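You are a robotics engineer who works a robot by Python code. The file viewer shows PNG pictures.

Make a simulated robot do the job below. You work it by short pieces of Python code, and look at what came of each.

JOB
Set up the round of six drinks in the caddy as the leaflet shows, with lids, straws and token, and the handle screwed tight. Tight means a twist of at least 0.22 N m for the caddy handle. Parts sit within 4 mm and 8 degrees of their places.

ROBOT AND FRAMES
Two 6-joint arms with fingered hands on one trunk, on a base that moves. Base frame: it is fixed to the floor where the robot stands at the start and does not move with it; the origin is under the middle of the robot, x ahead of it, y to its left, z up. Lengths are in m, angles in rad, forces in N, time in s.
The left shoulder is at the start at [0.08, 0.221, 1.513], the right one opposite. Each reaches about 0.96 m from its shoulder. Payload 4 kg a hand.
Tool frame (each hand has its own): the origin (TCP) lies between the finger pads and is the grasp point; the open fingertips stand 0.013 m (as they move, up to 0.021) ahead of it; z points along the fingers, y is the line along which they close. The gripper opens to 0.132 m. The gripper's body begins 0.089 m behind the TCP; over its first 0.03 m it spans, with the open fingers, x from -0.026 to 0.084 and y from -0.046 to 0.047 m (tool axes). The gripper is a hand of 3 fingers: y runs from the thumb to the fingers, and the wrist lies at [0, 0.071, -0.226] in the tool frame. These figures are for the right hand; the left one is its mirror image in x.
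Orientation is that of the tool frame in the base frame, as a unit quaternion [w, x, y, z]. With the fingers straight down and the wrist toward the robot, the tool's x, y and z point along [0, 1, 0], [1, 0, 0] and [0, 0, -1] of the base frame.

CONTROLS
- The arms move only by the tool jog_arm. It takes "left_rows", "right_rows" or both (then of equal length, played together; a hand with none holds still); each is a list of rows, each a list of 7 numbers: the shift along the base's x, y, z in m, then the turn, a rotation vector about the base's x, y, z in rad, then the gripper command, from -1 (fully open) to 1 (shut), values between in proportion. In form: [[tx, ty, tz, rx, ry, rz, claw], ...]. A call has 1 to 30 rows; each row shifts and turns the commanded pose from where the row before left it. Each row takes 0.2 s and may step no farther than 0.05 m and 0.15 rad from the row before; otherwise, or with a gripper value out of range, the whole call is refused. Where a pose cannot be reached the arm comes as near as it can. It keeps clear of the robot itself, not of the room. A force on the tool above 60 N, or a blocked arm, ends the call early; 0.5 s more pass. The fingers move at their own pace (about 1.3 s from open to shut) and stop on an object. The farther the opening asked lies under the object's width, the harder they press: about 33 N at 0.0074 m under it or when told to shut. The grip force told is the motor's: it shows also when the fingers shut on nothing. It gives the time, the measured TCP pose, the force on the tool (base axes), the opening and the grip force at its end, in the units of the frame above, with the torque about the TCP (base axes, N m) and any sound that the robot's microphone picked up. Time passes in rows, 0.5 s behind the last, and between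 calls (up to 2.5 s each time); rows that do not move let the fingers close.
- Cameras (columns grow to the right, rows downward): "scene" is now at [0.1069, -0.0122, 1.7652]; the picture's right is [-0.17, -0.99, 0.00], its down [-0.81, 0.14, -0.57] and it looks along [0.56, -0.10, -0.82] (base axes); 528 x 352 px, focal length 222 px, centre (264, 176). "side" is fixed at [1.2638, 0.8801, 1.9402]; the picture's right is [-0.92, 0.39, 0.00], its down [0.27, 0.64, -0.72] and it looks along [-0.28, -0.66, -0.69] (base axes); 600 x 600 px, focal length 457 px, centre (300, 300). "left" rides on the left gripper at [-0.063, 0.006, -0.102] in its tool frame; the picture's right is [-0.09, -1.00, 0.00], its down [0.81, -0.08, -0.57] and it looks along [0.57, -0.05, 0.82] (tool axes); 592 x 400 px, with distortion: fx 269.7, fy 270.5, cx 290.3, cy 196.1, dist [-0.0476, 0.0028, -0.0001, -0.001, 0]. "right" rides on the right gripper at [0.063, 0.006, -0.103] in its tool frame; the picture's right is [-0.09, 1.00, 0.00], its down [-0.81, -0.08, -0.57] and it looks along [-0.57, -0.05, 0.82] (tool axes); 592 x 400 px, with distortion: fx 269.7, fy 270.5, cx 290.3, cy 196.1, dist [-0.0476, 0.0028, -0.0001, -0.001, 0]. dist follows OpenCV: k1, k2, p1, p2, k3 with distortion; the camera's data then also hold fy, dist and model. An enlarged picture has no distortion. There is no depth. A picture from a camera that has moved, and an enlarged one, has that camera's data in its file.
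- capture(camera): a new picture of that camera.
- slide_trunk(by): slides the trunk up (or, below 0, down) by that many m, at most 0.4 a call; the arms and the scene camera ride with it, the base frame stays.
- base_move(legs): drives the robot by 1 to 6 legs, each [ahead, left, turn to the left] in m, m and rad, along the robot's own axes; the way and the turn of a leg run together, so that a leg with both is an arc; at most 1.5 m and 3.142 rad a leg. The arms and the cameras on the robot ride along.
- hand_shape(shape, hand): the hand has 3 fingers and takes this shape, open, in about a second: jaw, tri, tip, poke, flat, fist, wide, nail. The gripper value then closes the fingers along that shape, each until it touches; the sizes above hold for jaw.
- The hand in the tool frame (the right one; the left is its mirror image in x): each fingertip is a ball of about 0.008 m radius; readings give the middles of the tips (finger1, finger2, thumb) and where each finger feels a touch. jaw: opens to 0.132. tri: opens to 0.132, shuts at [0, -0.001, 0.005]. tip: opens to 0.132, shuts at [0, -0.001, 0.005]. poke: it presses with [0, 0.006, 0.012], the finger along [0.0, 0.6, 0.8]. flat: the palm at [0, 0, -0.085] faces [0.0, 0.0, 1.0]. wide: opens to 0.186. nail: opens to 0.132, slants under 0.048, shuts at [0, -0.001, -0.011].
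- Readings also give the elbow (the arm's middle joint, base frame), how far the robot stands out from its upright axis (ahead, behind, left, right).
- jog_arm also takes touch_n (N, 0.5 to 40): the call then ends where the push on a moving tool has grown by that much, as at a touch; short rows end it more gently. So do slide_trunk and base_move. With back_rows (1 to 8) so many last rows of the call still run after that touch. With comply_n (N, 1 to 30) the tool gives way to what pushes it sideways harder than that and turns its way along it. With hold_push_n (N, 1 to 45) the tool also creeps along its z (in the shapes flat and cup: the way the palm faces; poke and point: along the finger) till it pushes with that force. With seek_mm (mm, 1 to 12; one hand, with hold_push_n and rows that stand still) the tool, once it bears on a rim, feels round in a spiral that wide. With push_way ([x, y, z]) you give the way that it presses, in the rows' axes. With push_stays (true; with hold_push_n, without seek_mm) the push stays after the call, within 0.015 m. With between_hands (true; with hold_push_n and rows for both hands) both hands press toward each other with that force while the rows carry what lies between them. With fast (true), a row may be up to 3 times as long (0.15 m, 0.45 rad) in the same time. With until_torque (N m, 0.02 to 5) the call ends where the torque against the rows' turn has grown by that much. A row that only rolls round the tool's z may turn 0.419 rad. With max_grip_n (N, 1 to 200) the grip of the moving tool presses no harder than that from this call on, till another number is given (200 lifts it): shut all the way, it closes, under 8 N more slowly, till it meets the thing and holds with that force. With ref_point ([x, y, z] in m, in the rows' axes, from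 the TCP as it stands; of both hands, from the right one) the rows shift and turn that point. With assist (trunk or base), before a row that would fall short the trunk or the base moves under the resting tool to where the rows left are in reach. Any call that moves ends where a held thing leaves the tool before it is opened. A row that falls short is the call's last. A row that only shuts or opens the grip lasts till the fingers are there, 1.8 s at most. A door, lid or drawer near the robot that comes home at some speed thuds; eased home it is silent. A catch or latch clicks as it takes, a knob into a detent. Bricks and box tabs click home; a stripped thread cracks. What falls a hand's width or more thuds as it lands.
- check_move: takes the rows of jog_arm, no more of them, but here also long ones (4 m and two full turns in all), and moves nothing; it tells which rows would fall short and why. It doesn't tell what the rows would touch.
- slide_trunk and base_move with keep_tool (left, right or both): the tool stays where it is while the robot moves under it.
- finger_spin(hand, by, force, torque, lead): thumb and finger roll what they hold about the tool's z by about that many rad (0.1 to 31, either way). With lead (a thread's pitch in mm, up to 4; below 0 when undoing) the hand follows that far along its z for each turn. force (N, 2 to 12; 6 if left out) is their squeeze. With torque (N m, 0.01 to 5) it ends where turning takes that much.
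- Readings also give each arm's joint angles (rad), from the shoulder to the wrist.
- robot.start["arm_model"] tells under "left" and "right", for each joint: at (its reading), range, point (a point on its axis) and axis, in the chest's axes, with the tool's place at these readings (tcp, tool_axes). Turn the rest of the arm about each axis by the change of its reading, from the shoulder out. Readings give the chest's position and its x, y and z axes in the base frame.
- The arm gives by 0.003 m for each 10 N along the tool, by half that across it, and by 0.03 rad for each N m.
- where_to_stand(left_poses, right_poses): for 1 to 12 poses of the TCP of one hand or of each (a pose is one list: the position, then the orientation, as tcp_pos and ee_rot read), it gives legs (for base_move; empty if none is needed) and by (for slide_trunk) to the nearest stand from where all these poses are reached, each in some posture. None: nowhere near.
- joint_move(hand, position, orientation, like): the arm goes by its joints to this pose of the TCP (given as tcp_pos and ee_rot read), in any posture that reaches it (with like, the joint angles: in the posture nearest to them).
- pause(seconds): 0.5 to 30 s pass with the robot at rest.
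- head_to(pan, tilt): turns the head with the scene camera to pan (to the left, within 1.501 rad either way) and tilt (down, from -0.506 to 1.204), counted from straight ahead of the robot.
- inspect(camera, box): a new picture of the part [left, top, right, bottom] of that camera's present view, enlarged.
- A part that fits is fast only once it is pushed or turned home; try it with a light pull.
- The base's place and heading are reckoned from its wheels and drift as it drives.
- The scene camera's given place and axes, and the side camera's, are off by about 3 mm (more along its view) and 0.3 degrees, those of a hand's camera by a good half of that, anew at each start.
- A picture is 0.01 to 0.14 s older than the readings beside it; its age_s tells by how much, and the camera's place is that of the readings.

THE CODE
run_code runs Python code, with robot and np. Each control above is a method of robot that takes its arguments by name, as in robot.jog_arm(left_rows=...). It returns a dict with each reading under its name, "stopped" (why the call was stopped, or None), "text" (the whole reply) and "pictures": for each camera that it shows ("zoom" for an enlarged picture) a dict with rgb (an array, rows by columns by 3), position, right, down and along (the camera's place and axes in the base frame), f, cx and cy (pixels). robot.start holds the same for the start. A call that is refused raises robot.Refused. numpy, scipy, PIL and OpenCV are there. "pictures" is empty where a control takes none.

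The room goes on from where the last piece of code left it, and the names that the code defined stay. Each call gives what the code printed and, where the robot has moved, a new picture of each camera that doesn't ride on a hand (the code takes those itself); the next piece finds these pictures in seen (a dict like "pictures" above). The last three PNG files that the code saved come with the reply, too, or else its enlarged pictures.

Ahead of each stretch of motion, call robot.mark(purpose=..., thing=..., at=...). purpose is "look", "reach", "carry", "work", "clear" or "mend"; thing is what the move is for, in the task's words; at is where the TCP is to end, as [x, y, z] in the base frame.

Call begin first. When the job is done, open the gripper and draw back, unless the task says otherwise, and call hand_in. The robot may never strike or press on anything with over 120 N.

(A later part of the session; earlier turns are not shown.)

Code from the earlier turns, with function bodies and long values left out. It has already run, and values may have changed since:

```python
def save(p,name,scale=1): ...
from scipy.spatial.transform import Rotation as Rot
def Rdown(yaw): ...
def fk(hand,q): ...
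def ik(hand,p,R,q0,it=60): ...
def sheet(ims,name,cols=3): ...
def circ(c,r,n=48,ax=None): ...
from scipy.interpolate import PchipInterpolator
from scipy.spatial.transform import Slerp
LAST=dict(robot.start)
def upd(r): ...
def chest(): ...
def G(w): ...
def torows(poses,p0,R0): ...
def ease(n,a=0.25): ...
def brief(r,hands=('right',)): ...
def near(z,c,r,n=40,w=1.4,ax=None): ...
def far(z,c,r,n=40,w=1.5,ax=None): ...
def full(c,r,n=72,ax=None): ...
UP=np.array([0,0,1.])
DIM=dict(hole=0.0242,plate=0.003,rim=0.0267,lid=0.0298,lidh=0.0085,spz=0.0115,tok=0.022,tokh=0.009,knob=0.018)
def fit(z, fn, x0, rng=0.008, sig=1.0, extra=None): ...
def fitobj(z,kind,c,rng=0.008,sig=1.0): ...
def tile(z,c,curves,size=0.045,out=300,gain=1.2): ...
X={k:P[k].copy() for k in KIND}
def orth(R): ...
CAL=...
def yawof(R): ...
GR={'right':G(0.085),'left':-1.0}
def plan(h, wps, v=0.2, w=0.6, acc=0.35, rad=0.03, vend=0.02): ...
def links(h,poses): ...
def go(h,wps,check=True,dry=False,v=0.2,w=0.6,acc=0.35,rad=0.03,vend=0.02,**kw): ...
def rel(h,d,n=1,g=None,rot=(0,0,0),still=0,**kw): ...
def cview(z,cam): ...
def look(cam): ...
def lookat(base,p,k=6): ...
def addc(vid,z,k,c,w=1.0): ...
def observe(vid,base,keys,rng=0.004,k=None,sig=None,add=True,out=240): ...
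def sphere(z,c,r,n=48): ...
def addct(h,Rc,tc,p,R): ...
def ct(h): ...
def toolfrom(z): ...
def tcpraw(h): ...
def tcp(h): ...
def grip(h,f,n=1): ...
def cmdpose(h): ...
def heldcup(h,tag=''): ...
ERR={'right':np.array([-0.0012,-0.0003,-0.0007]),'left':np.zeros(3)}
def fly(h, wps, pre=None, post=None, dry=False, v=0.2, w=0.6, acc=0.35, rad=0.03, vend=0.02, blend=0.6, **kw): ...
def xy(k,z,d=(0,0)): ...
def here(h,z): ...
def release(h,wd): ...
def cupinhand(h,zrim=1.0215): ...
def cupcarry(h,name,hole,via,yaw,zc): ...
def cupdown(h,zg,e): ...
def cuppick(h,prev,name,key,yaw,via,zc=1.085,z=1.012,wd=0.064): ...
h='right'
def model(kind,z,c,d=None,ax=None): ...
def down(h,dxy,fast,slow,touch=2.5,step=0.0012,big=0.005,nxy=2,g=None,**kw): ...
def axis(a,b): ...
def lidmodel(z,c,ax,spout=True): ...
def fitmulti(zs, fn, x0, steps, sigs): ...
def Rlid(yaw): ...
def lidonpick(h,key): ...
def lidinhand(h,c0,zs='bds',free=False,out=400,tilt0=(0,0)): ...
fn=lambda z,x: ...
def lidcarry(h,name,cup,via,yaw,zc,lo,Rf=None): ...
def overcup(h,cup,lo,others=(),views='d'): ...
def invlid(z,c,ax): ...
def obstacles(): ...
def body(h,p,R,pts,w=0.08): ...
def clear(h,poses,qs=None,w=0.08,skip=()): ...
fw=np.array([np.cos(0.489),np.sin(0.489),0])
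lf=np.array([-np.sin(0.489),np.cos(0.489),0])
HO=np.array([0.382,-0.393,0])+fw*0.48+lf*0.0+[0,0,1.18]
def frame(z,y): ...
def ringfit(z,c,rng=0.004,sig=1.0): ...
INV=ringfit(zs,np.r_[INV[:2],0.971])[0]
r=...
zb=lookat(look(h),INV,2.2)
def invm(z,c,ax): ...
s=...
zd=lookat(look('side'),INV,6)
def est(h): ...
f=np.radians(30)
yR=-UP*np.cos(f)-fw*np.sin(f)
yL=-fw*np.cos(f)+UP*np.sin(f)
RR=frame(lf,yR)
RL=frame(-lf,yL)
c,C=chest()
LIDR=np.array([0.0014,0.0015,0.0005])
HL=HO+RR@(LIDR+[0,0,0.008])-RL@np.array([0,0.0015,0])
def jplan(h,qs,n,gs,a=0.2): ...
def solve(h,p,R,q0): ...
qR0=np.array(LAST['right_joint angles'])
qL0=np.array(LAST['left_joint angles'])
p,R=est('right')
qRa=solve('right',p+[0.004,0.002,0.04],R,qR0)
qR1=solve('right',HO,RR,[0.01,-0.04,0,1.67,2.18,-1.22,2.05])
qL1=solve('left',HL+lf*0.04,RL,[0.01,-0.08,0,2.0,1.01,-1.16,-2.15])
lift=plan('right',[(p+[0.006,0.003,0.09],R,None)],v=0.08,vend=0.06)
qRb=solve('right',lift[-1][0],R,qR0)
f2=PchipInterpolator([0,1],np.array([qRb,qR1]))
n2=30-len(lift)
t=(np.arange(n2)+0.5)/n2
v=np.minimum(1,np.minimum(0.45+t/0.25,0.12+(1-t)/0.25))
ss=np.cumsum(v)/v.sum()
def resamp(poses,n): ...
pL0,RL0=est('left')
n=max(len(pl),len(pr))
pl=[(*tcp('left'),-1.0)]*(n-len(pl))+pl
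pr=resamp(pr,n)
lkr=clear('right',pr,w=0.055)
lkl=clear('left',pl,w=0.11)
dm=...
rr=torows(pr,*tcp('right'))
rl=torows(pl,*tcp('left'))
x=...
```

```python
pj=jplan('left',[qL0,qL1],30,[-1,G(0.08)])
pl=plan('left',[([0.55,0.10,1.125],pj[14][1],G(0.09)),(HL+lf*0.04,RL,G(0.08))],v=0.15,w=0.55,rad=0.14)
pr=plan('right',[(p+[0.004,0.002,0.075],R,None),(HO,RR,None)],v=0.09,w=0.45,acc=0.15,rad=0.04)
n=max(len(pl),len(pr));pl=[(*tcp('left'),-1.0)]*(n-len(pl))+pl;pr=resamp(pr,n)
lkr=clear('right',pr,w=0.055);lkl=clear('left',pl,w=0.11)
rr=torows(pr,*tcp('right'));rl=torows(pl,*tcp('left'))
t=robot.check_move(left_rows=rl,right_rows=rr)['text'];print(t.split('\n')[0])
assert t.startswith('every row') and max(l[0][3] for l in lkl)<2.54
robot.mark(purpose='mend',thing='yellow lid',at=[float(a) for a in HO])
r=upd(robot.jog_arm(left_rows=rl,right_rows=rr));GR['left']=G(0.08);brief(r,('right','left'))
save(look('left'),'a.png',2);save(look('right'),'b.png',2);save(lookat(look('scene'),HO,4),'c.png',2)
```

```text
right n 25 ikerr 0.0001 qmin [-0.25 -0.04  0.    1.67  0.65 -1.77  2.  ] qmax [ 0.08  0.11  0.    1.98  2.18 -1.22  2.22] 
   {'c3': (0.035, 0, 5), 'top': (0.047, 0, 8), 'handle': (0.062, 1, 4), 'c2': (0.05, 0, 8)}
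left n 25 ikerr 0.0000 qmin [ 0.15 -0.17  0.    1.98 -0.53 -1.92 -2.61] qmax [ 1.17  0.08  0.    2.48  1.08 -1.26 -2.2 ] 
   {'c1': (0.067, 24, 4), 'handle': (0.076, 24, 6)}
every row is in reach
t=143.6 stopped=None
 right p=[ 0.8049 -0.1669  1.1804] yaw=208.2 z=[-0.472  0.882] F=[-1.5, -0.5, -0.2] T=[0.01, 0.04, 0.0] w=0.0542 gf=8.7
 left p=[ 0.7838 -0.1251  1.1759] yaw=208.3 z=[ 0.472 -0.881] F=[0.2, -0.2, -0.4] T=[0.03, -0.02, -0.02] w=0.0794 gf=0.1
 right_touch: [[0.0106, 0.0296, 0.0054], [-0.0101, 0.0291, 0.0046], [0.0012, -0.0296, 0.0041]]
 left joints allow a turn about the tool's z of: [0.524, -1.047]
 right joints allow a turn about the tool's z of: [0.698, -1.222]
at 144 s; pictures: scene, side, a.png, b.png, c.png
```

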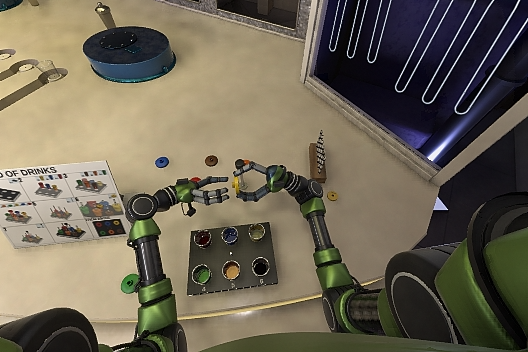

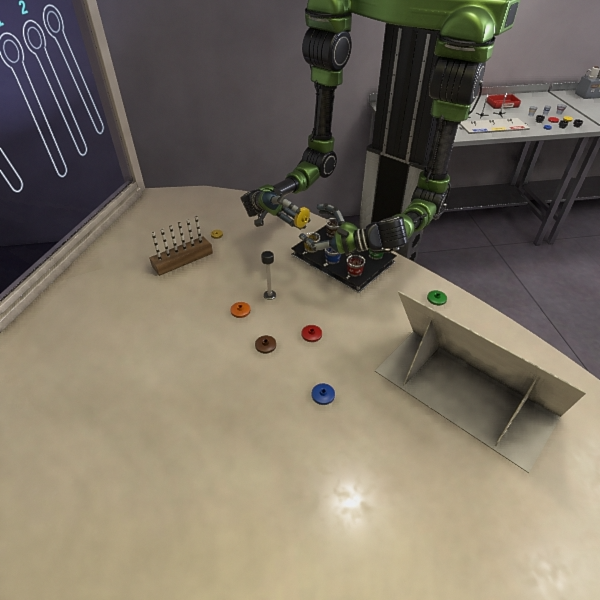

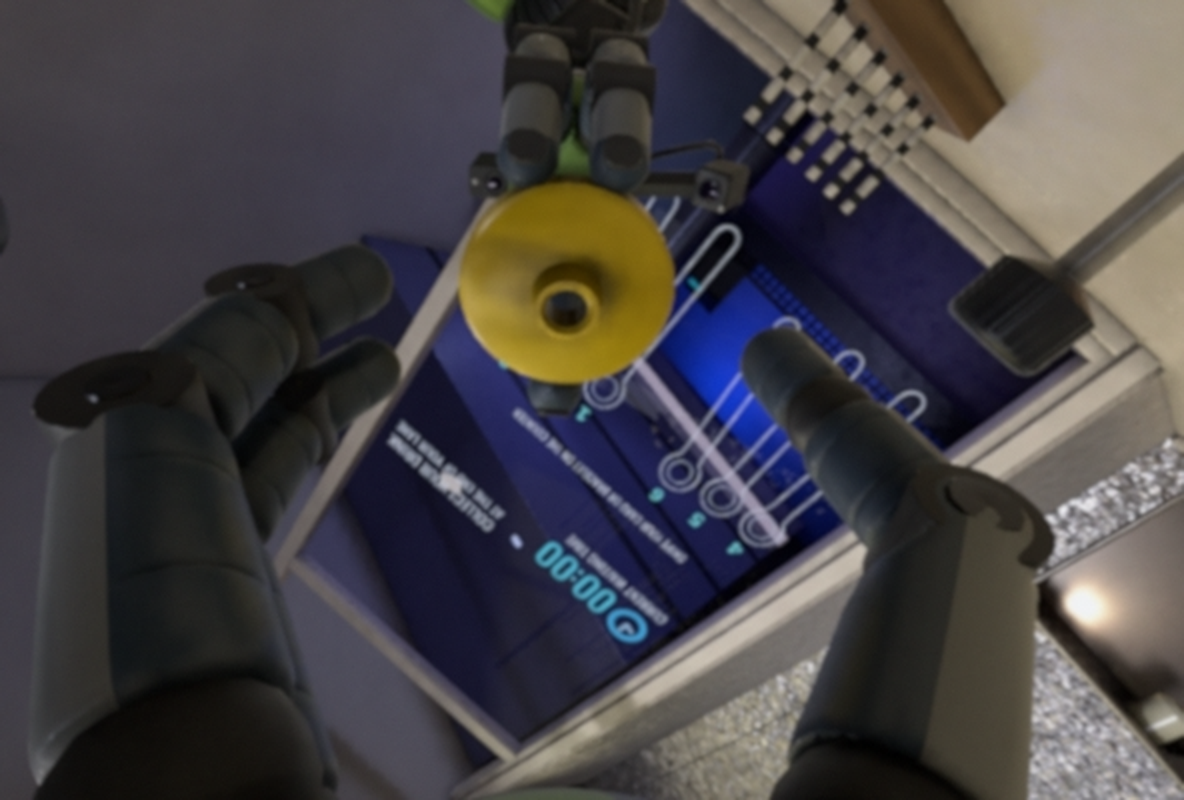

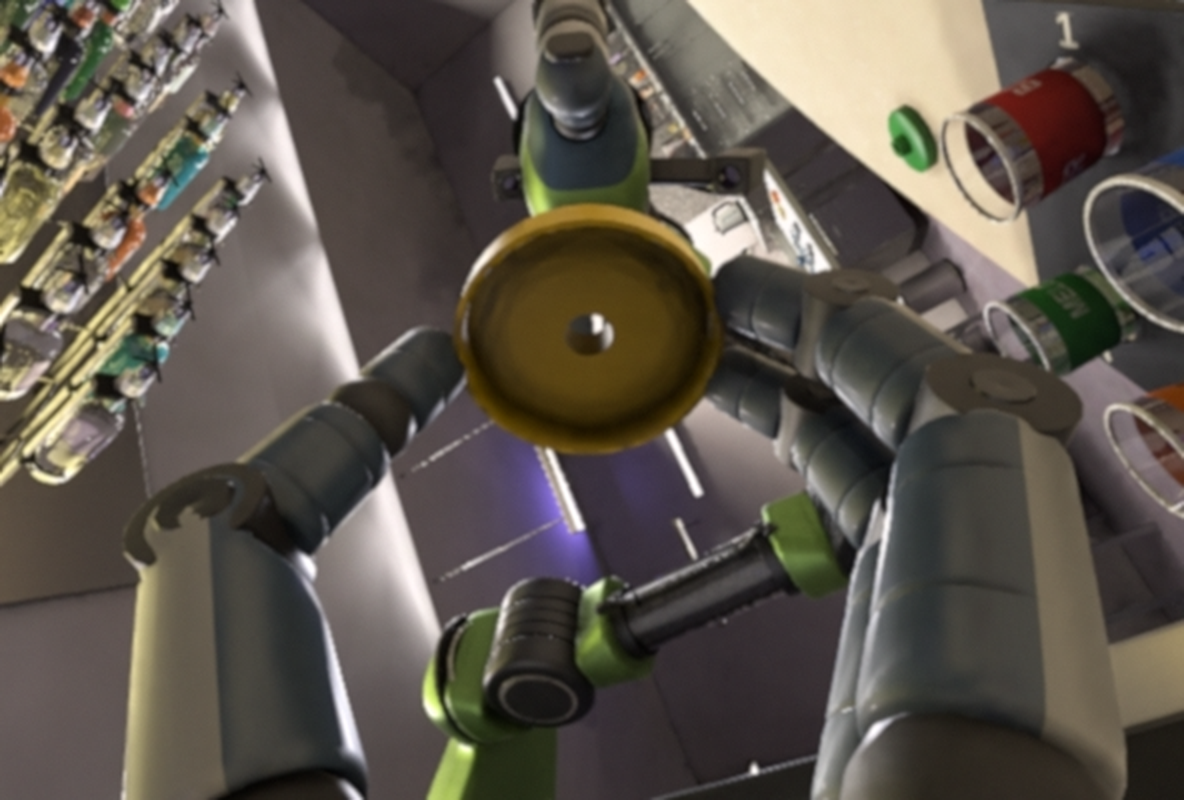

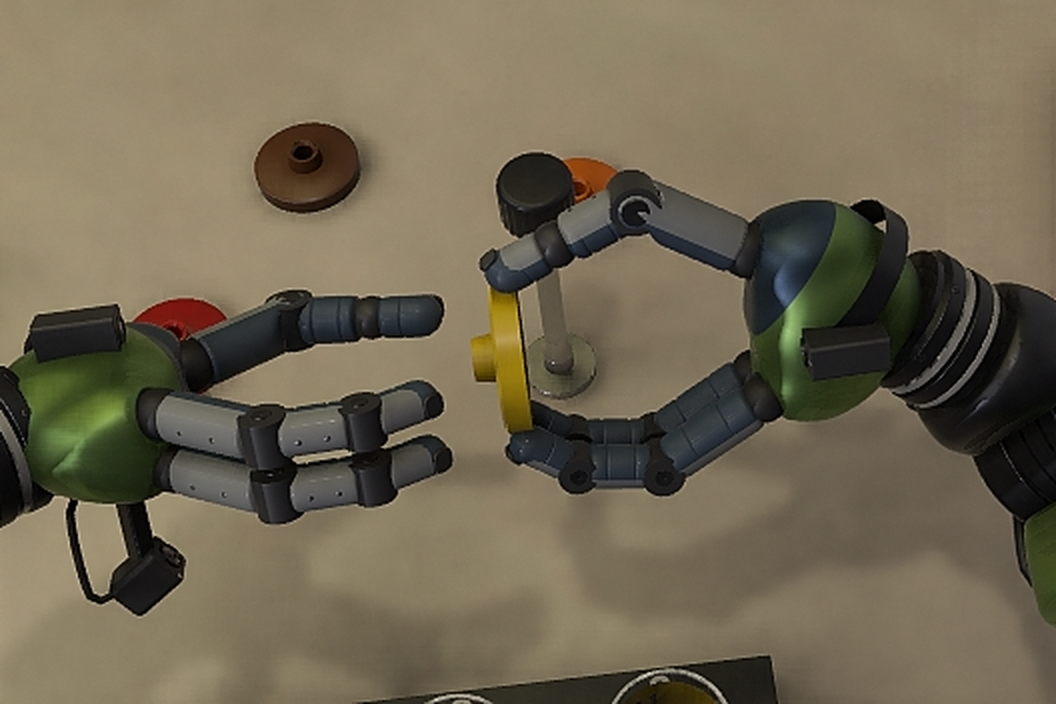

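```python
def garc(z,c,r,ax,side,w=1.4,n=40):
    v=z['position']-c;e1=v-ax*(v@ax);e1/=np.linalg.norm(e1);e2=np.cross(ax,e1)
    t=np.linspace(-w,w,n)+(0 if side=='n' else np.pi)
    return c+r*(np.outer(np.cos(t),e1)+np.outer(np.sin(t),e2))
def lidgen(z,c,ax,spout=True):
    # c: centre of the closed end's edge, ax toward the spout
    s=np.sign((z['position']-c)@ax);top=c if s>0 else c-ax*0.0096;bot=c-ax*0.0096 if s>0 else c
    cs=[(garc(z,top,0.0298,ax,'f'),'e'),(garc(z,bot,0.0298,ax,'n',1.2),'e')]
    if s>0 and spout: cs+=[(garc(z,c+ax*0.0105,0.0085,ax,'n',3.05,30),'e')]
    if s<0: cs+=[(garc(z,c-ax*0.0014,0.0061,ax,'n',3.05,24),'e')]
    return cs
def lidpose(z,p,R,c0,sgn,sig=2):
    # pose of the lid in a tool frame; sgn=-1: spout toward the palm
    fn=lambda z,x:lidgen(z,p+R@x[:3],R@(sgn*axis(x[3],x[4])))
    x0,_=fit(z,lambda x:fn(z,np.r_[x,c0[2],0,0]),c0[:2],0.004,sig)
    x,s=fitmulti([z],fn,np.r_[x0,c0[2],0,0],[.0006]*3+[.015]*2,[sig]);return x,s,fn(z,x)
pR,RRm=tcp('right');pL,RLm=tcp('left')
c0=pR+RRm@(LIDR+[0,0,0.0096])
zr=lookat(look('right'),c0,2.0);x,s,cv=lidpose(zr,pR,RRm,LIDR+[0,0,0.0096],1);print('right cam: lid in right tool',x[:3]*1000,np.degrees(x[3:]),s)
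ims=[tile(zr,c0,cv,out=450)];cw=pR+RRm@x[:3];axw=RRm@axis(x[3],x[4])
print('-> in left tool by poses',RLm.T@(cw-pL)*1000,np.degrees(RLm.T@-axw)[:2])
zl=lookat(look('left'),c0,2.6);x2,s,cv=lidpose(zl,pL,RLm,RLm.T@(cw-pL),-1);print('left cam: lid in left tool',x2[:3]*1000,np.degrees(x2[3:]),s)
ims.append(tile(zl,c0,cv,out=450))
zs=lookat(look('scene'),c0,6)
tipsL=[pL+RLm@np.array(t) for t in LAST['left_fingertips']];tipsR=[pR+RRm@np.array(t) for t in LAST['right_fingertips']]
ims.append(tile(zs,c0+lf*0.012,lidgen(zs,cw,axw)+[sphere(zs,t,0.0078) for t in tipsL+tipsR],out=900,size=0.06))
sheet(ims[:2],'a.png');sheet(ims[2:],'b.png');print(LAST['left_fingertips'])
Bl=look('left');ims=[]
for t in [[-0.012,0.0478,0.0053],[0.012,0.0478,0.0053],[0,-0.0485,0.004]]:
    t=pL+RLm@np.array(t);z=lookat(Bl,t,4);ims.append(tile(z,t,[sphere(z,t,0.0078)],size=0.022,out=400,gain=1.8))
sheet(ims,'c.png')
```

```text
right cam: lid in right tool [2.9306 1.4759 8.6026] [ 2.2156 -0.7785] 0.44786134362220764
-> in left tool by poses [ 1.9049  0.2972 38.1928] [-0.6752  2.2806]
left cam: lid in left tool [ 0.3178  4.038  35.8977] [-0.0956  2.0073] 0.43868526816368103
[[-0.0112, 0.0493, 0.0049], [0.0124, 0.0493, 0.0052], [0.0007, -0.0484, 0.0035]]
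at 144 s; pictures: a.png, b.png, c.png
```

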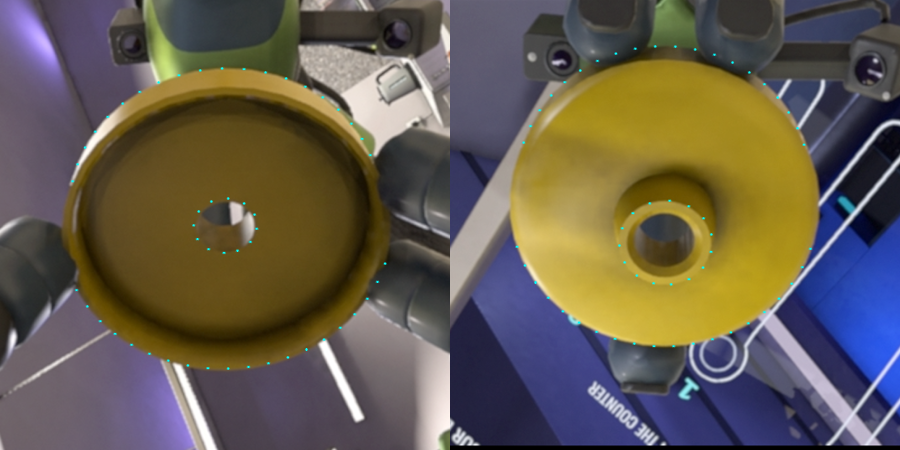

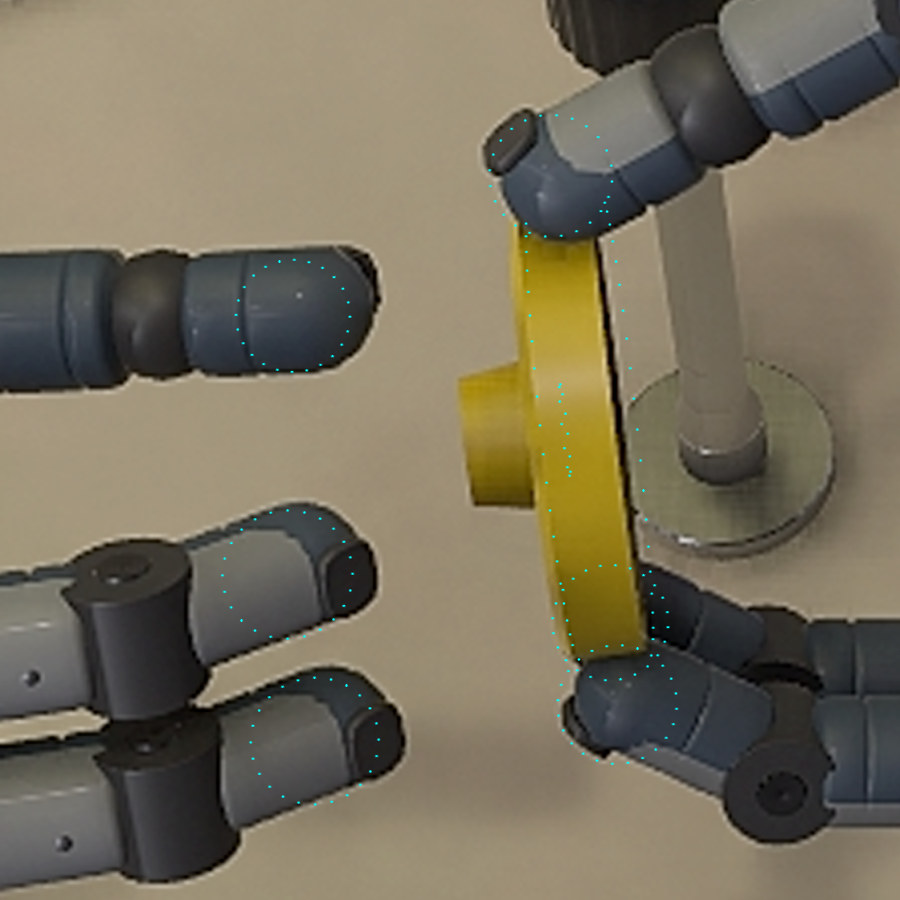

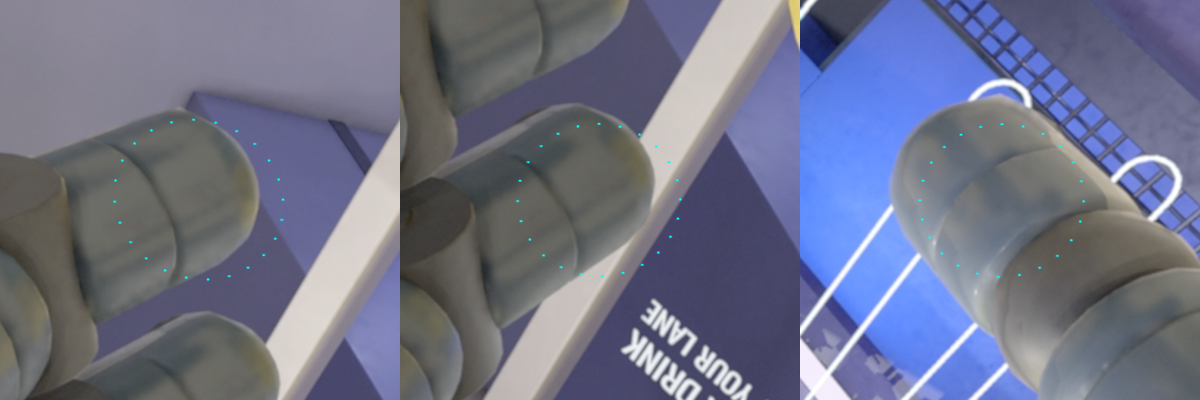

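```python
CAL['mount']['left']=np.array([0.0028,0.0017,0,0,0,0.])
robot.mark(purpose='mend',thing='yellow lid',at=[float(a) for a in pL+RLm@np.array([0.0019,-0.0008,0.0355])])
rv=RLm@np.array([np.radians(-2.5),0,0]);d=RLm@np.array([0.0017,-0.0008,0.0352])
s=np.diff(np.r_[0,ease(7,0.35)]);rows=[[float(a) for a in np.r_[d*k,rv*k]]+[G(0.072)] for k in s]
r=upd(robot.jog_arm(left_rows=rows,touch_n=4));GR['left']=G(0.072);brief(r,('left','right'))
pL,RLm=tcp('left');pR,RRm=tcp('right');c0=pL
zl=lookat(look('left'),c0,2.0);x2,s,cv=lidpose(zl,pL,RLm,np.array([0,0.0015,-0.001]),-1);print('left cam: lid in left tool',x2[:3]*1000,np.degrees(x2[3:]),s)
zs=lookat(look('scene'),c0,6);zd=lookat(look('side'),c0,6)
sheet([tile(zl,c0,cv,out=600,size=0.05),tile(zs,c0,[],out=600,size=0.05)],'a.png')
```

```text
t=145.6 stopped=None
 left p=[ 0.8017 -0.1558  1.1778] yaw=205.2 z=[ 0.438 -0.899] F=[0.5, -0.2, 1.1] T=[0.03, 0.04, -0.03] w=0.0710 gf=0.0
 right p=[ 0.8049 -0.1668  1.1804] yaw=208.2 z=[-0.472  0.881] F=[-0.1, -1.3, -0.6] T=[-0.03, 0.01, 0.0] w=0.0542 gf=8.7
 right_touch: [[0.0097, 0.0301, 0.005], [-0.0103, 0.0299, 0.0047], [0.0007, -0.0292, 0.0047]]
 left joints allow a turn about the tool's z of: [0.524, -1.222]
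left cam: lid in left tool [-0.5144  1.2734 -0.7408] [-0.396 -1.688] 0.46281543374061584
at 146 s; pictures: scene, side, a.png
```

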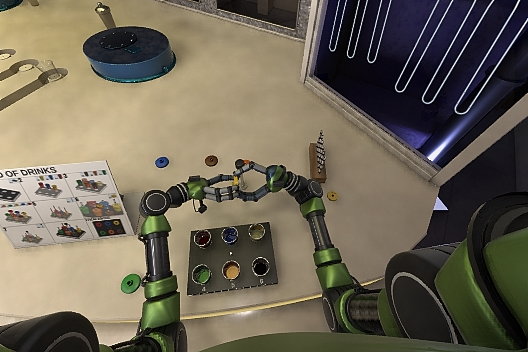

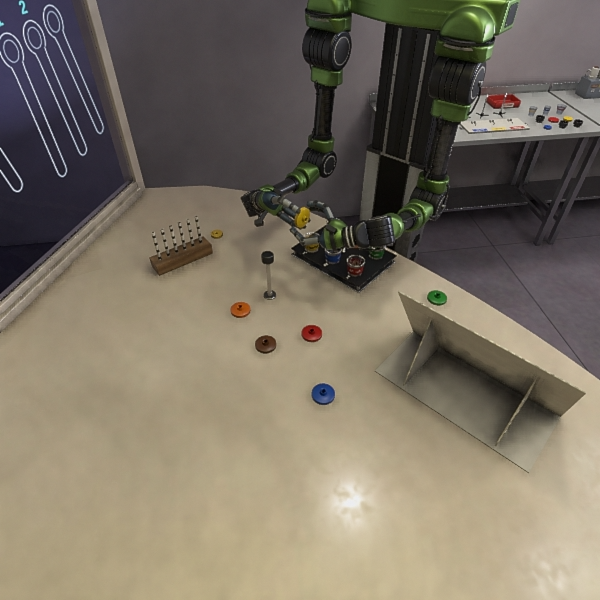

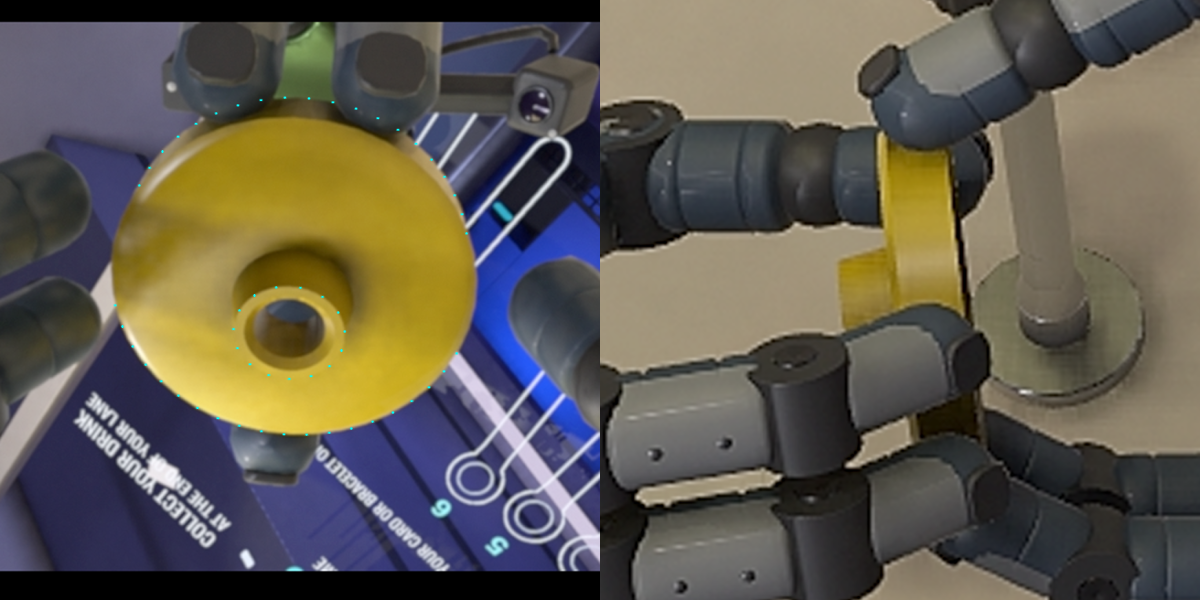

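```python
r=grip('left',10);brief(r,('right',))
tl=np.array(r['left_touch'],float);ft=np.array(r['left_fingertips']);print('contact below ball centre (mm)',(tl[:,2]-ft[:,2])*1000)
assert np.all(np.abs(tl[:,2]-ft[:,2])<0.0018)
pL,RLm=tcp('left');zs=lookat(look('scene'),pL,6);zl=lookat(look('left'),pL,2.0)
sheet([tile(zl,pL,[],out=600,size=0.05),tile(zs,pL,[],out=600,size=0.05)],'a.png')
```

```text
t=147.2 stopped=None
 left p=[ 0.8017 -0.1558  1.178 ] yaw=205.2 z=[ 0.437 -0.899] F=[-0.9, -1.0, 0.6] T=[-0.01, -0.04, 0.01] w=0.0546 gf=10.4
 left_mean force: [-0.26, -0.29, 0.47]
 left_touch: [[-0.0102, 0.0308, 0.0048], [0.0095, 0.03, 0.0051], [-0.0005, -0.0295, 0.0036]]
 right_mean force: [-0.08, 0.28, -0.48]
 right_touch: [[0.0101, 0.0308, 0.0048], [-0.0105, 0.0302, 0.0049], [0.001, -0.0289, 0.0043]]
 left joints allow a turn about the tool's z of: [0.524, -1.222]
[[-0.0124, 0.0373, 0.005], [0.0119, 0.0358, 0.0054], [0.0004, -0.0349, 0.0037]]
t=147.2 stopped=None
 right p=[ 0.8048 -0.1666  1.1802] yaw=208.2 z=[-0.472  0.881] F=[0.2, 0.6, -1.5] T=[-0.01, 0.05, -0.02] w=0.0542 gf=8.9
 left_mean force: [-0.26, -0.29, 0.47]
 left_touch: [[-0.0102, 0.0308, 0.0048], [0.0095, 0.03, 0.0051], [-0.0005, -0.0295, 0.0036]]
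 right_mean force: [-0.08, 0.28, -0.48]
 right_touch: [[0.0101, 0.0308, 0.0048], [-0.0105, 0.0302, 0.0049], [0.001, -0.0289, 0.0043]]
 left joints allow a turn about the tool's z of: [0.524, -1.222]
contact below ball centre (mm) [-0.2 -0.3 -0.1]
at 147 s; pictures: scene, side, a.png
```

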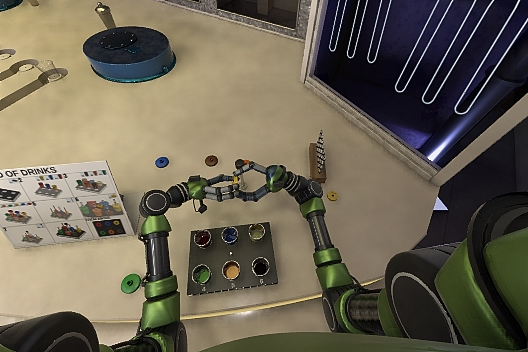

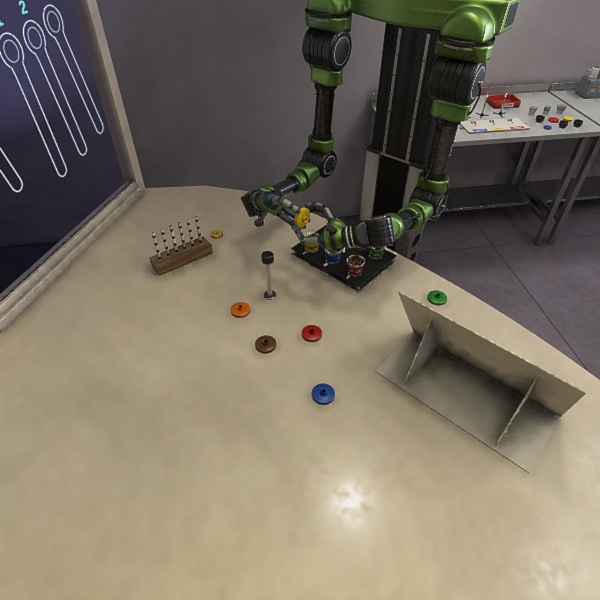

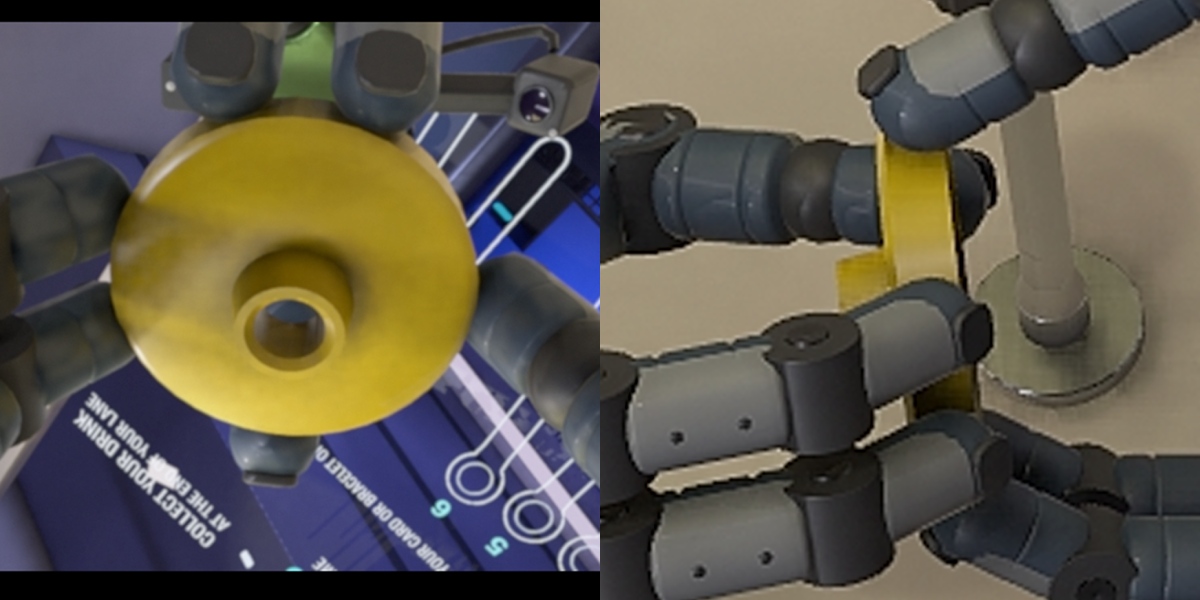

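```python
pR,RRm=tcp('right');PARKR=[0.92,-0.32,1.09]
GR['right']=G(0.076);wp=[(pR-lf*0.045,RRm,None),(PARKR,258,None)]
clear('right',plan('right',wp,rad=0.03));GR['right']=1.0
robot.mark(purpose='clear',thing='yellow lid',at=PARKR)
fly('right',wp,pre=G(0.076),rad=0.03,v=0.16)
pL,RLm=tcp('left');print(LAST['left_width'],LAST['left_grasp_force'])
zs=lookat(look('scene'),pL,6);zl=lookat(look('left'),pL,2.0);zd=lookat(look('side'),pL,6)
DIM['spz']=0.0096
def lidgen(z,c,ax,spout=True):
    s=np.sign((z['position']-c)@ax);top=c if s>0 else c-ax*0.0096;bot=c-ax*0.0096 if s>0 else c
    cs=[(garc(z,top,0.0298,ax,'f'),'e'),(garc(z,bot,0.0298,ax,'n',1.2),'e')]
    if s>0 and spout: cs+=[(garc(z,c+ax*DIM['spz'],0.0085,ax,'n',3.05,30),'e'),(garc(z,c,0.0298,ax,'n',0.9,20),'e')]
    return cs
x2,s,cv=lidpose(zl,pL,RLm,np.array([0,0.0015,-0.001]),-1);print('left cam: lid in left tool',x2[:3]*1000,np.degrees(x2[3:]),s)
cw=pL+RLm@x2[:3];aw=-RLm@axis(x2[3],x2[4])
sheet([tile(zl,pL,cv,out=500,size=0.05),tile(zs,pL,lidgen(zs,cw,aw),out=500,size=0.05),tile(zd,pL,lidgen(zd,cw,aw),out=500,size=0.05)],'a.png')
```

```text
right n 18 ikerr 0.0001 qmin [ 0.04 -0.04  0.    1.66  0.55 -1.71  2.07] qmax [ 0.26  0.14  0.    2.07  2.17 -1.25  2.48] 
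   {'c3': (0.075, 0, 9)}
rows 18 ikerr 0.0000 q3 1.66 2.07 q5 -1.71 q6 2.48 low elbow [ 0.5759 -0.5411  1.1344]
t=152.2 stopped=None
 right p=[ 0.9203 -0.3193  1.0915] yaw=257.8 z=[-0.     0.002] F=[-0.3, 0.8, -0.3] T=[0.0, -0.01, 0.03] w=0.0751 gf=0.1
 left_touch: [[-0.0099, 0.0305, 0.0047], [0.0098, 0.0301, 0.0045], [-0.0018, -0.0298, 0.0036]]
 right joints allow a turn about the tool's z of: [0.524, -0.524]
 miss(mm) [0.3 0.7 1.5] meas-cmd [-0.6  0.2  0.7]
0.0542 10.2
left cam: lid in left tool [-0.9907  1.2522 -1.5561] [-1.0336 -1.9357] 0.47664400935173035
at 152 s; pictures: scene, side, a.png
```

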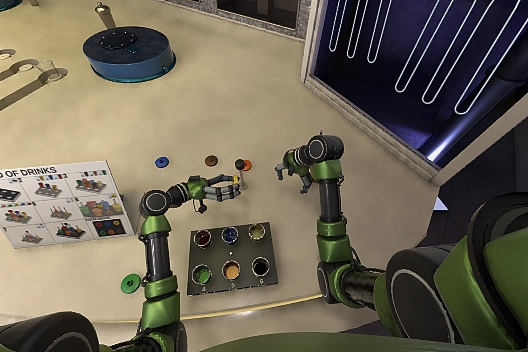

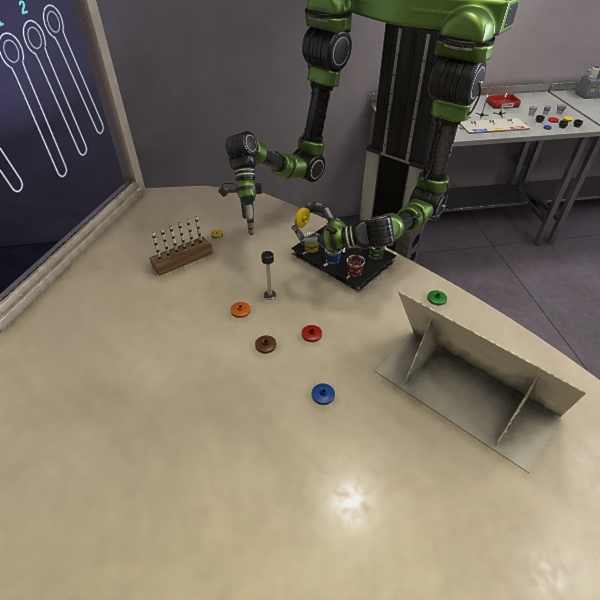

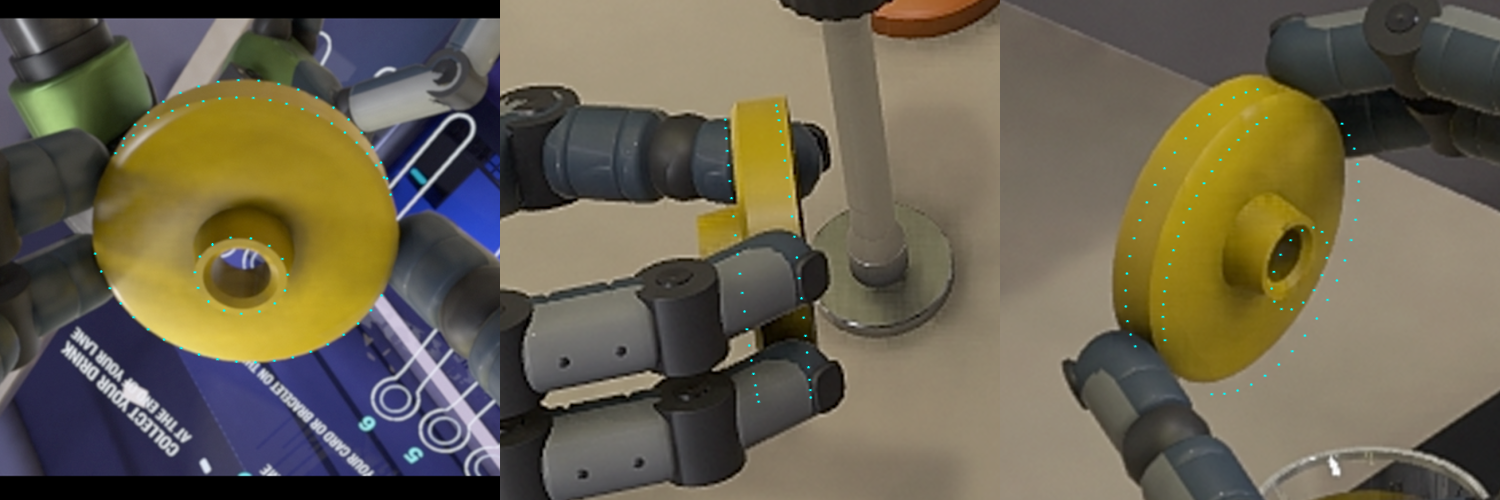

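```python
def Rlevel(yaw,a,b):
    v=axis(np.radians(a),np.radians(b));rv=np.cross(v,[0,0,1.]);return Rdown(np.radians(yaw))@Rot.from_rotvec(rv).as_matrix()
h='left';LOL=np.array([-0.0008,0.0012,-0.001]);Rt=Rlevel(197,-0.7,-1.7);o=Rt@LOL
wp=[(xy('c3',1.095,-o[:2]),Rt,None),(xy('c3',1.0315+0.009+0.0096-o[2],-o[:2]),Rt,None)]
lk=clear(h,plan(h,wp,v=0.1,w=0.45,acc=0.15,rad=0.025),w=0.055)
robot.mark(purpose='carry',thing='yellow lid',at=xy('c3',1.0325,-o[:2]))
fly(h,wp,v=0.1,w=0.45,acc=0.15,rad=0.025)
save(look(h),'b.png',2)
p,R=tcp(h);zd=lookat(look('side'),X['c3']+[0,0,0.01],6);zs=lookat(look('scene'),X['c3']+[0,0,0.01],6)
sheet([tile(z,X['c3']+[0,0,0.01],[circ(X['c3'],0.027),circ(p+R@LOL,0.0298)],size=0.05,out=600) for z in (zd,zs)],'a.png')
```

```text
left n 24 ikerr 0.0001 qmin [-0.8  -0.06  0.    1.97 -0.35 -1.66 -2.68] qmax [ 0.05  0.04  0.    2.27  1.05 -1.22 -2.21] 
   {'c1': (0.071, 0, 4), 'handle': (0.067, 0, 8), 'c3': (-0.007, 23, 7), 'c6': (0.044, 23, 9)}
rows 24 ikerr 0.0001 q3 1.97 2.27 q5 -1.66 q6 2.67 low elbow [ 0.3614 -0.1528  1.134 ]
t=157.4 stopped=None
 left p=[ 0.7336 -0.2499  1.0504] yaw=197.0 z=[-0.027 -0.016] F=[0.0, -0.2, 0.0] T=[-0.02, -0.01, -0.05] w=0.0543 gf=9.9
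 left_touch: [[-0.0096, 0.0311, 0.0053], [0.0101, 0.0299, 0.0049], [-0.0008, -0.0293, 0.004]]
 left joints allow a turn about the tool's z of: [0.349, -0.873]
 miss(mm) [1.4 0.4 1.3] meas-cmd [ 0.6 -0.   1.4]
at 157 s; pictures: scene, side, b.png, a.png
```

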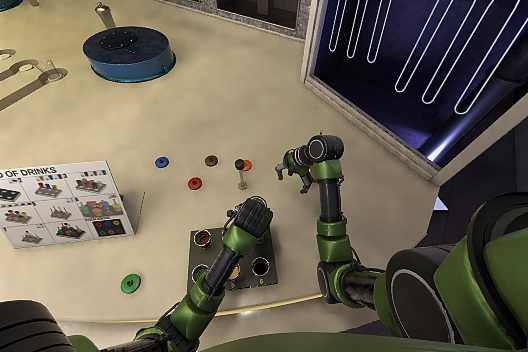

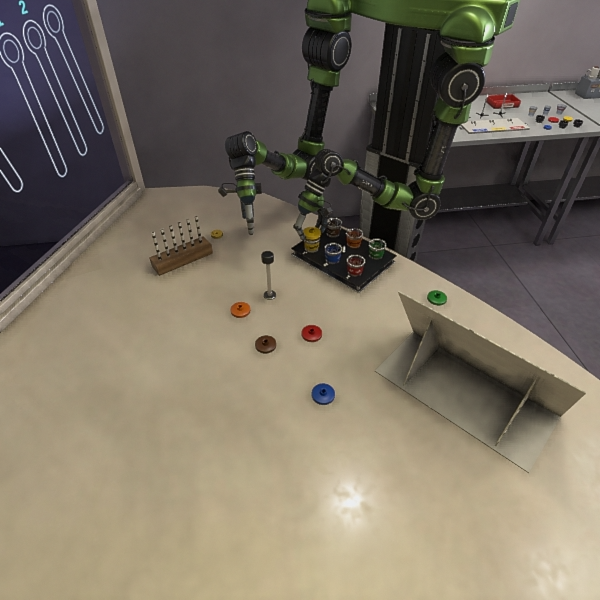

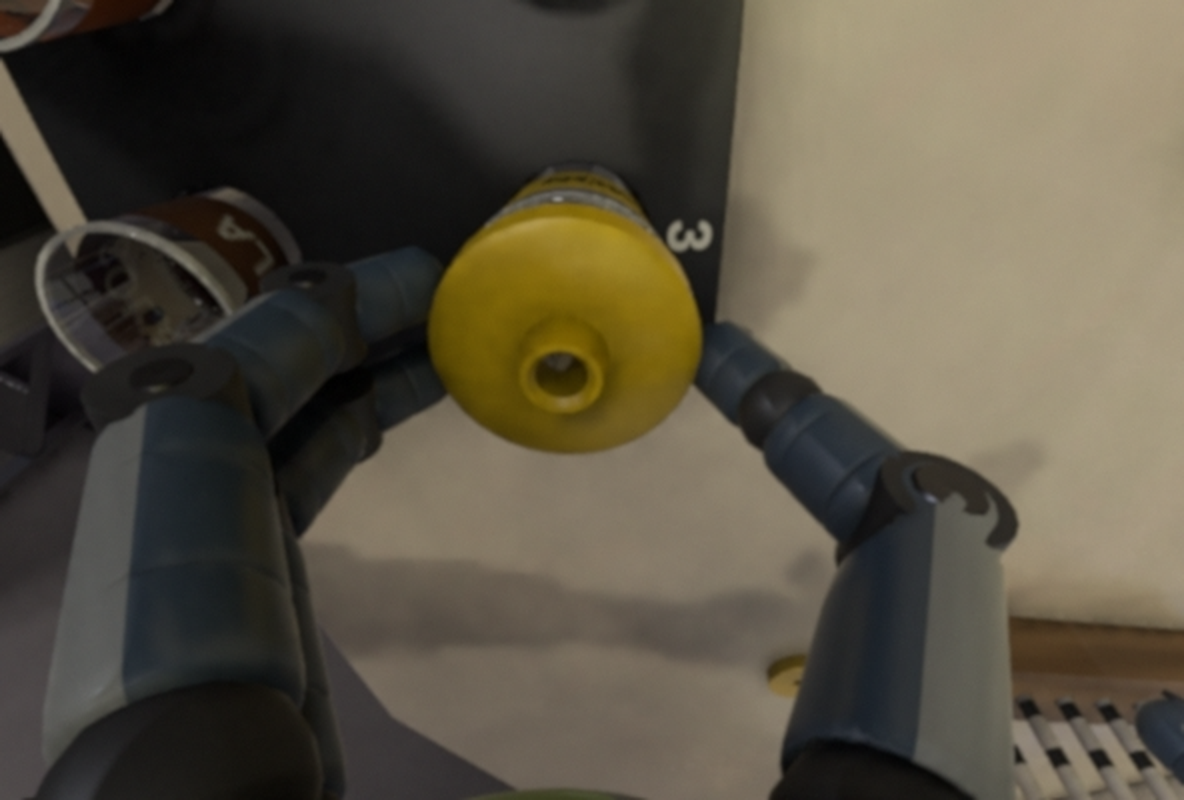

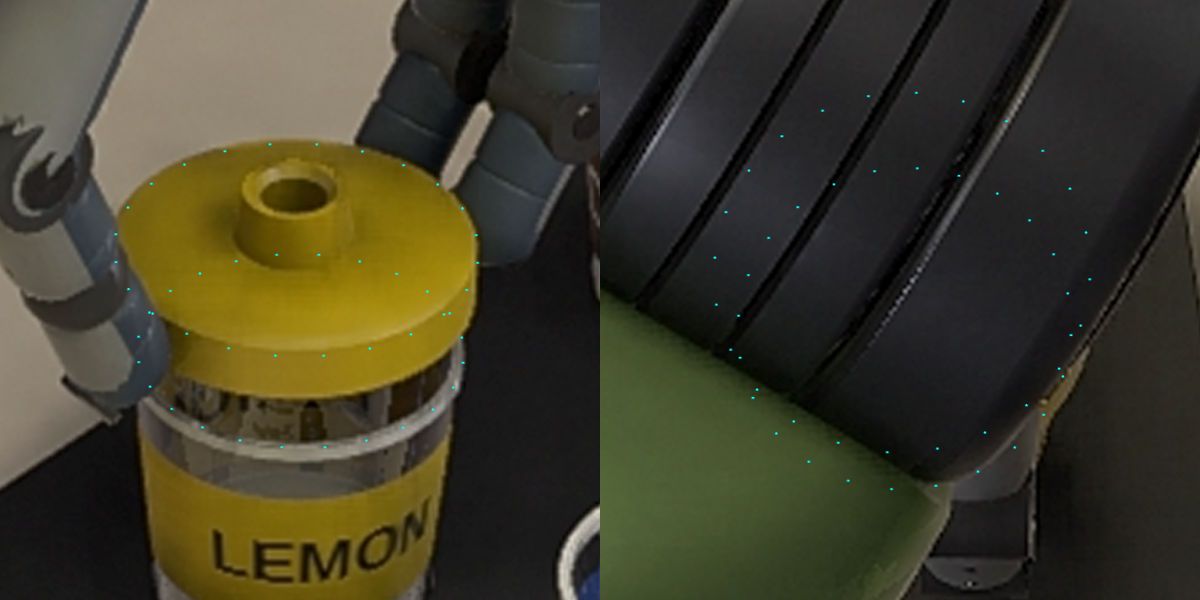

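```python
def rimfit(z,c0,w,sig,rng=0.003):
    x,s=fit(z,lambda x:[(garc(z,np.r_[x,c0[2]],0.027,UP,'n',w),'r')],c0[:2],rng,sig);return np.r_[x,c0[2]],s
def lidvscup(h,cup,lo,tilt=(0,0),wb=0.75,refs=()):
    p,R=tcp(h);B=look(h);D=look('side');c0=p+R@lo
    zb=lookat(B,(c0+X[cup])/2,2.0);zd=lookat(D,X[cup]+[0,0,0.008],6)
    x,s,cv=lidpose(zb,p,R,lo,-1);cw=p+R@x[:3];aw=-R@axis(x[3],x[4])
    print('hand cam: lid in tool',np.round(x[:3]*1000,1),'tilt in tool',np.round(np.degrees(x[3:]),1),'in world',np.round(np.degrees(aw[:2]),1),'score %.2f'%s)
    cb,sb=rimfit(zb,X[cup],wb,2.0);print('  rim by hand cam d(mm)',np.round((cb-X[cup])[:2]*1000,1),'score %.2f'%sb,' lid-rim',np.round((cw-cb)*1000,1))
    ims=[tile(zb,(c0+X[cup])/2,cv+[garc(zb,cb,0.027,UP,'n',wb)],out=600,size=0.045)]
    for k in refs:
        z=lookat(B,X[k],2.5);c,s=fitobj(z,'cup',X[k],0.004,2.0);print('  ref',k,np.round((c-X[k])[:2]*1000,1),'score %.2f'%s)
    fn=lambda z,y:lidgen(z,np.r_[y[:2],cw[2]],axis(y[2],y[3]))
    y0,_=fit(zd,lambda y:fn(zd,np.r_[y,0,0]),cw[:2],0.004);y,s=fitmulti([zd],fn,np.r_[y0,0,0],[.0005]*2+[.01]*2,[1.0])
    cd,sd=rimfit(zd,X[cup],1.25,1.0);v=(zd['position']-X[cup])[:2];v/=np.linalg.norm(v);t=np.array([-v[1],v[0]]);dd=y[:2]-cd[:2]
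    print('side cam: rim d(mm)',np.round((cd-X[cup])[:2]*1000,1),'score %.2f'%sd,'lid-rim',np.round(dd*1000,1),'across view %.1f along view %.1f'%(dd@t*1000,dd@v*1000),'t',t.round(2),'tilt',np.round(np.degrees(y[2:]),1))
    ims.append(tile(zd,X[cup]+[0,0,0.008],fn(zd,y)+[garc(zd,cd,0.027,UP,'n',1.25)],out=600,size=0.045));sheet(ims,'a.png')
    return cw-cb,dd,t,v
out=lidvscup('left','c3',LOL,refs=['c6'])
```

```text
hand cam: lid in tool [-1.2  1.3 -1.4] tilt in tool [-1.7 -2.2] in world [-0.  -1.4] score 0.43
  rim by hand cam d(mm) [0.5 1.9] score 0.29  lid-rim [ 0.7 -1.1 21.4]
  ref c6 [0.9 1.2] score 0.39
side cam: rim d(mm) [1.6 1.2] score 0.52 lid-rim [-0.2 -1.5] across view -0.4 along view -1.5 t [-0.91  0.41] tilt [ 0.  -0.5]
at 157 s; pictures: a.png
```

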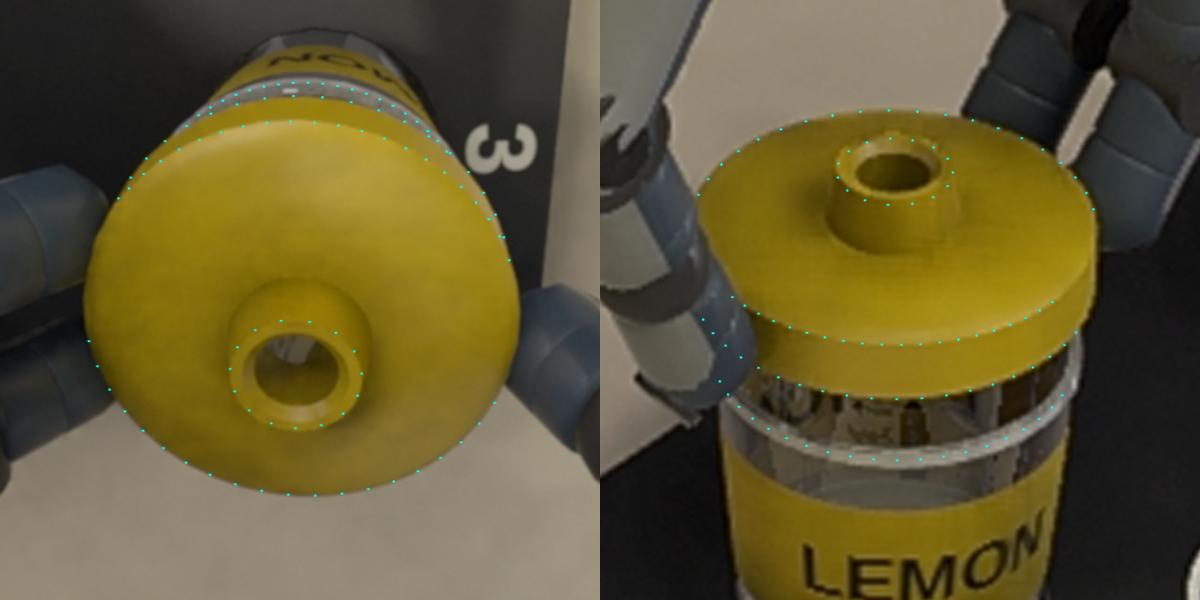

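```python
robot.mark(purpose='work',thing='yellow lid',at=xy('c3',1.032))
g=GR[h];z0=est(h)[0][2]
rows=[[-0.0005,0.0006,-0.004,float(np.radians(-0.8)),0,0,g],[0,0,-0.004,0,0,0,g]]+[[0,0,-0.0013,0,0,0,g]]*11
r=upd(robot.jog_arm(left_rows=rows,touch_n=3));brief(r,(h,));print('went down',(z0-est(h)[0][2])*1000)
def lidseat(cup,h=None,out=500):
    zd=lookat(look('side'),X[cup],6);c,s=fitobj(zd,'lid',X[cup]+[0,0,0.004],0.005);v=(zd['position']-X[cup]);t=np.array([-v[1],v[0],0])/np.linalg.norm(v[:2])
    fn=lambda z,y:lidgen(z,X[cup]+t*y[0]+UP*y[1],axis(y[2],y[3]));dv=(c-X[cup])[:2]@v[:2]/np.linalg.norm(v[:2])
    y,s=fitmulti([zd],fn,[(c-X[cup])@t,0.004-dv*v[2]/np.linalg.norm(v[:2]),0,0],[.0004]*2+[.01]*2,[1.0])
    print(cup,'side: lid across %.1f mm, top above rim %.1f mm'%(y[0]*1000,y[1]*1000),'tilt',np.round(np.degrees(y[2:]),1),'score %.2f'%s)
    return y,tile(zd,X[cup],fn(zd,y),size=0.045,out=out)
y,t=lidseat('c3');p,R=tcp(h);zb=lookat(look(h),p,2.0);x,s,cv=lidpose(zb,p,R,LOL,-1);print(x[:3]*1000,np.degrees(x[3:]))
sheet([t,tile(zb,p,cv,out=500)],'a.png')
```

```text
t=160.5 stopped=stopped in row 13 (left hand): the force on the tool changed by as much as was asked; the commanded pose now lies on the row's line, as far along as the tool got
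 left p=[ 0.7331 -0.25    1.0308] yaw=196.9 z=[-0.03  -0.033] F=[-0.5, 1.0, 1.2] T=[0.02, 0.02, -0.07] w=0.0546 gf=10.3
 left_touch: [[-0.0098, 0.0303, 0.0047], [0.01, 0.0291, 0.0049], [-0.0012, -0.03, 0.0032]]
 left joints allow a turn about the tool's z of: [0.349, -0.873]
 heard: snap
 stopped in row 13 (left hand): the force on the tool changed by as much as was asked; the commanded pose now lies on the row's line, as far along as the tool got
went down 19.274316678765892
c3 side: lid across -2.3 mm, top above rim 1.8 mm tilt [ 1.7 -0.6] score 0.37
[-1.3203  0.1889 -1.9437] [-3.4499 -1.7123]
at 161 s; pictures: scene, side, a.png
```

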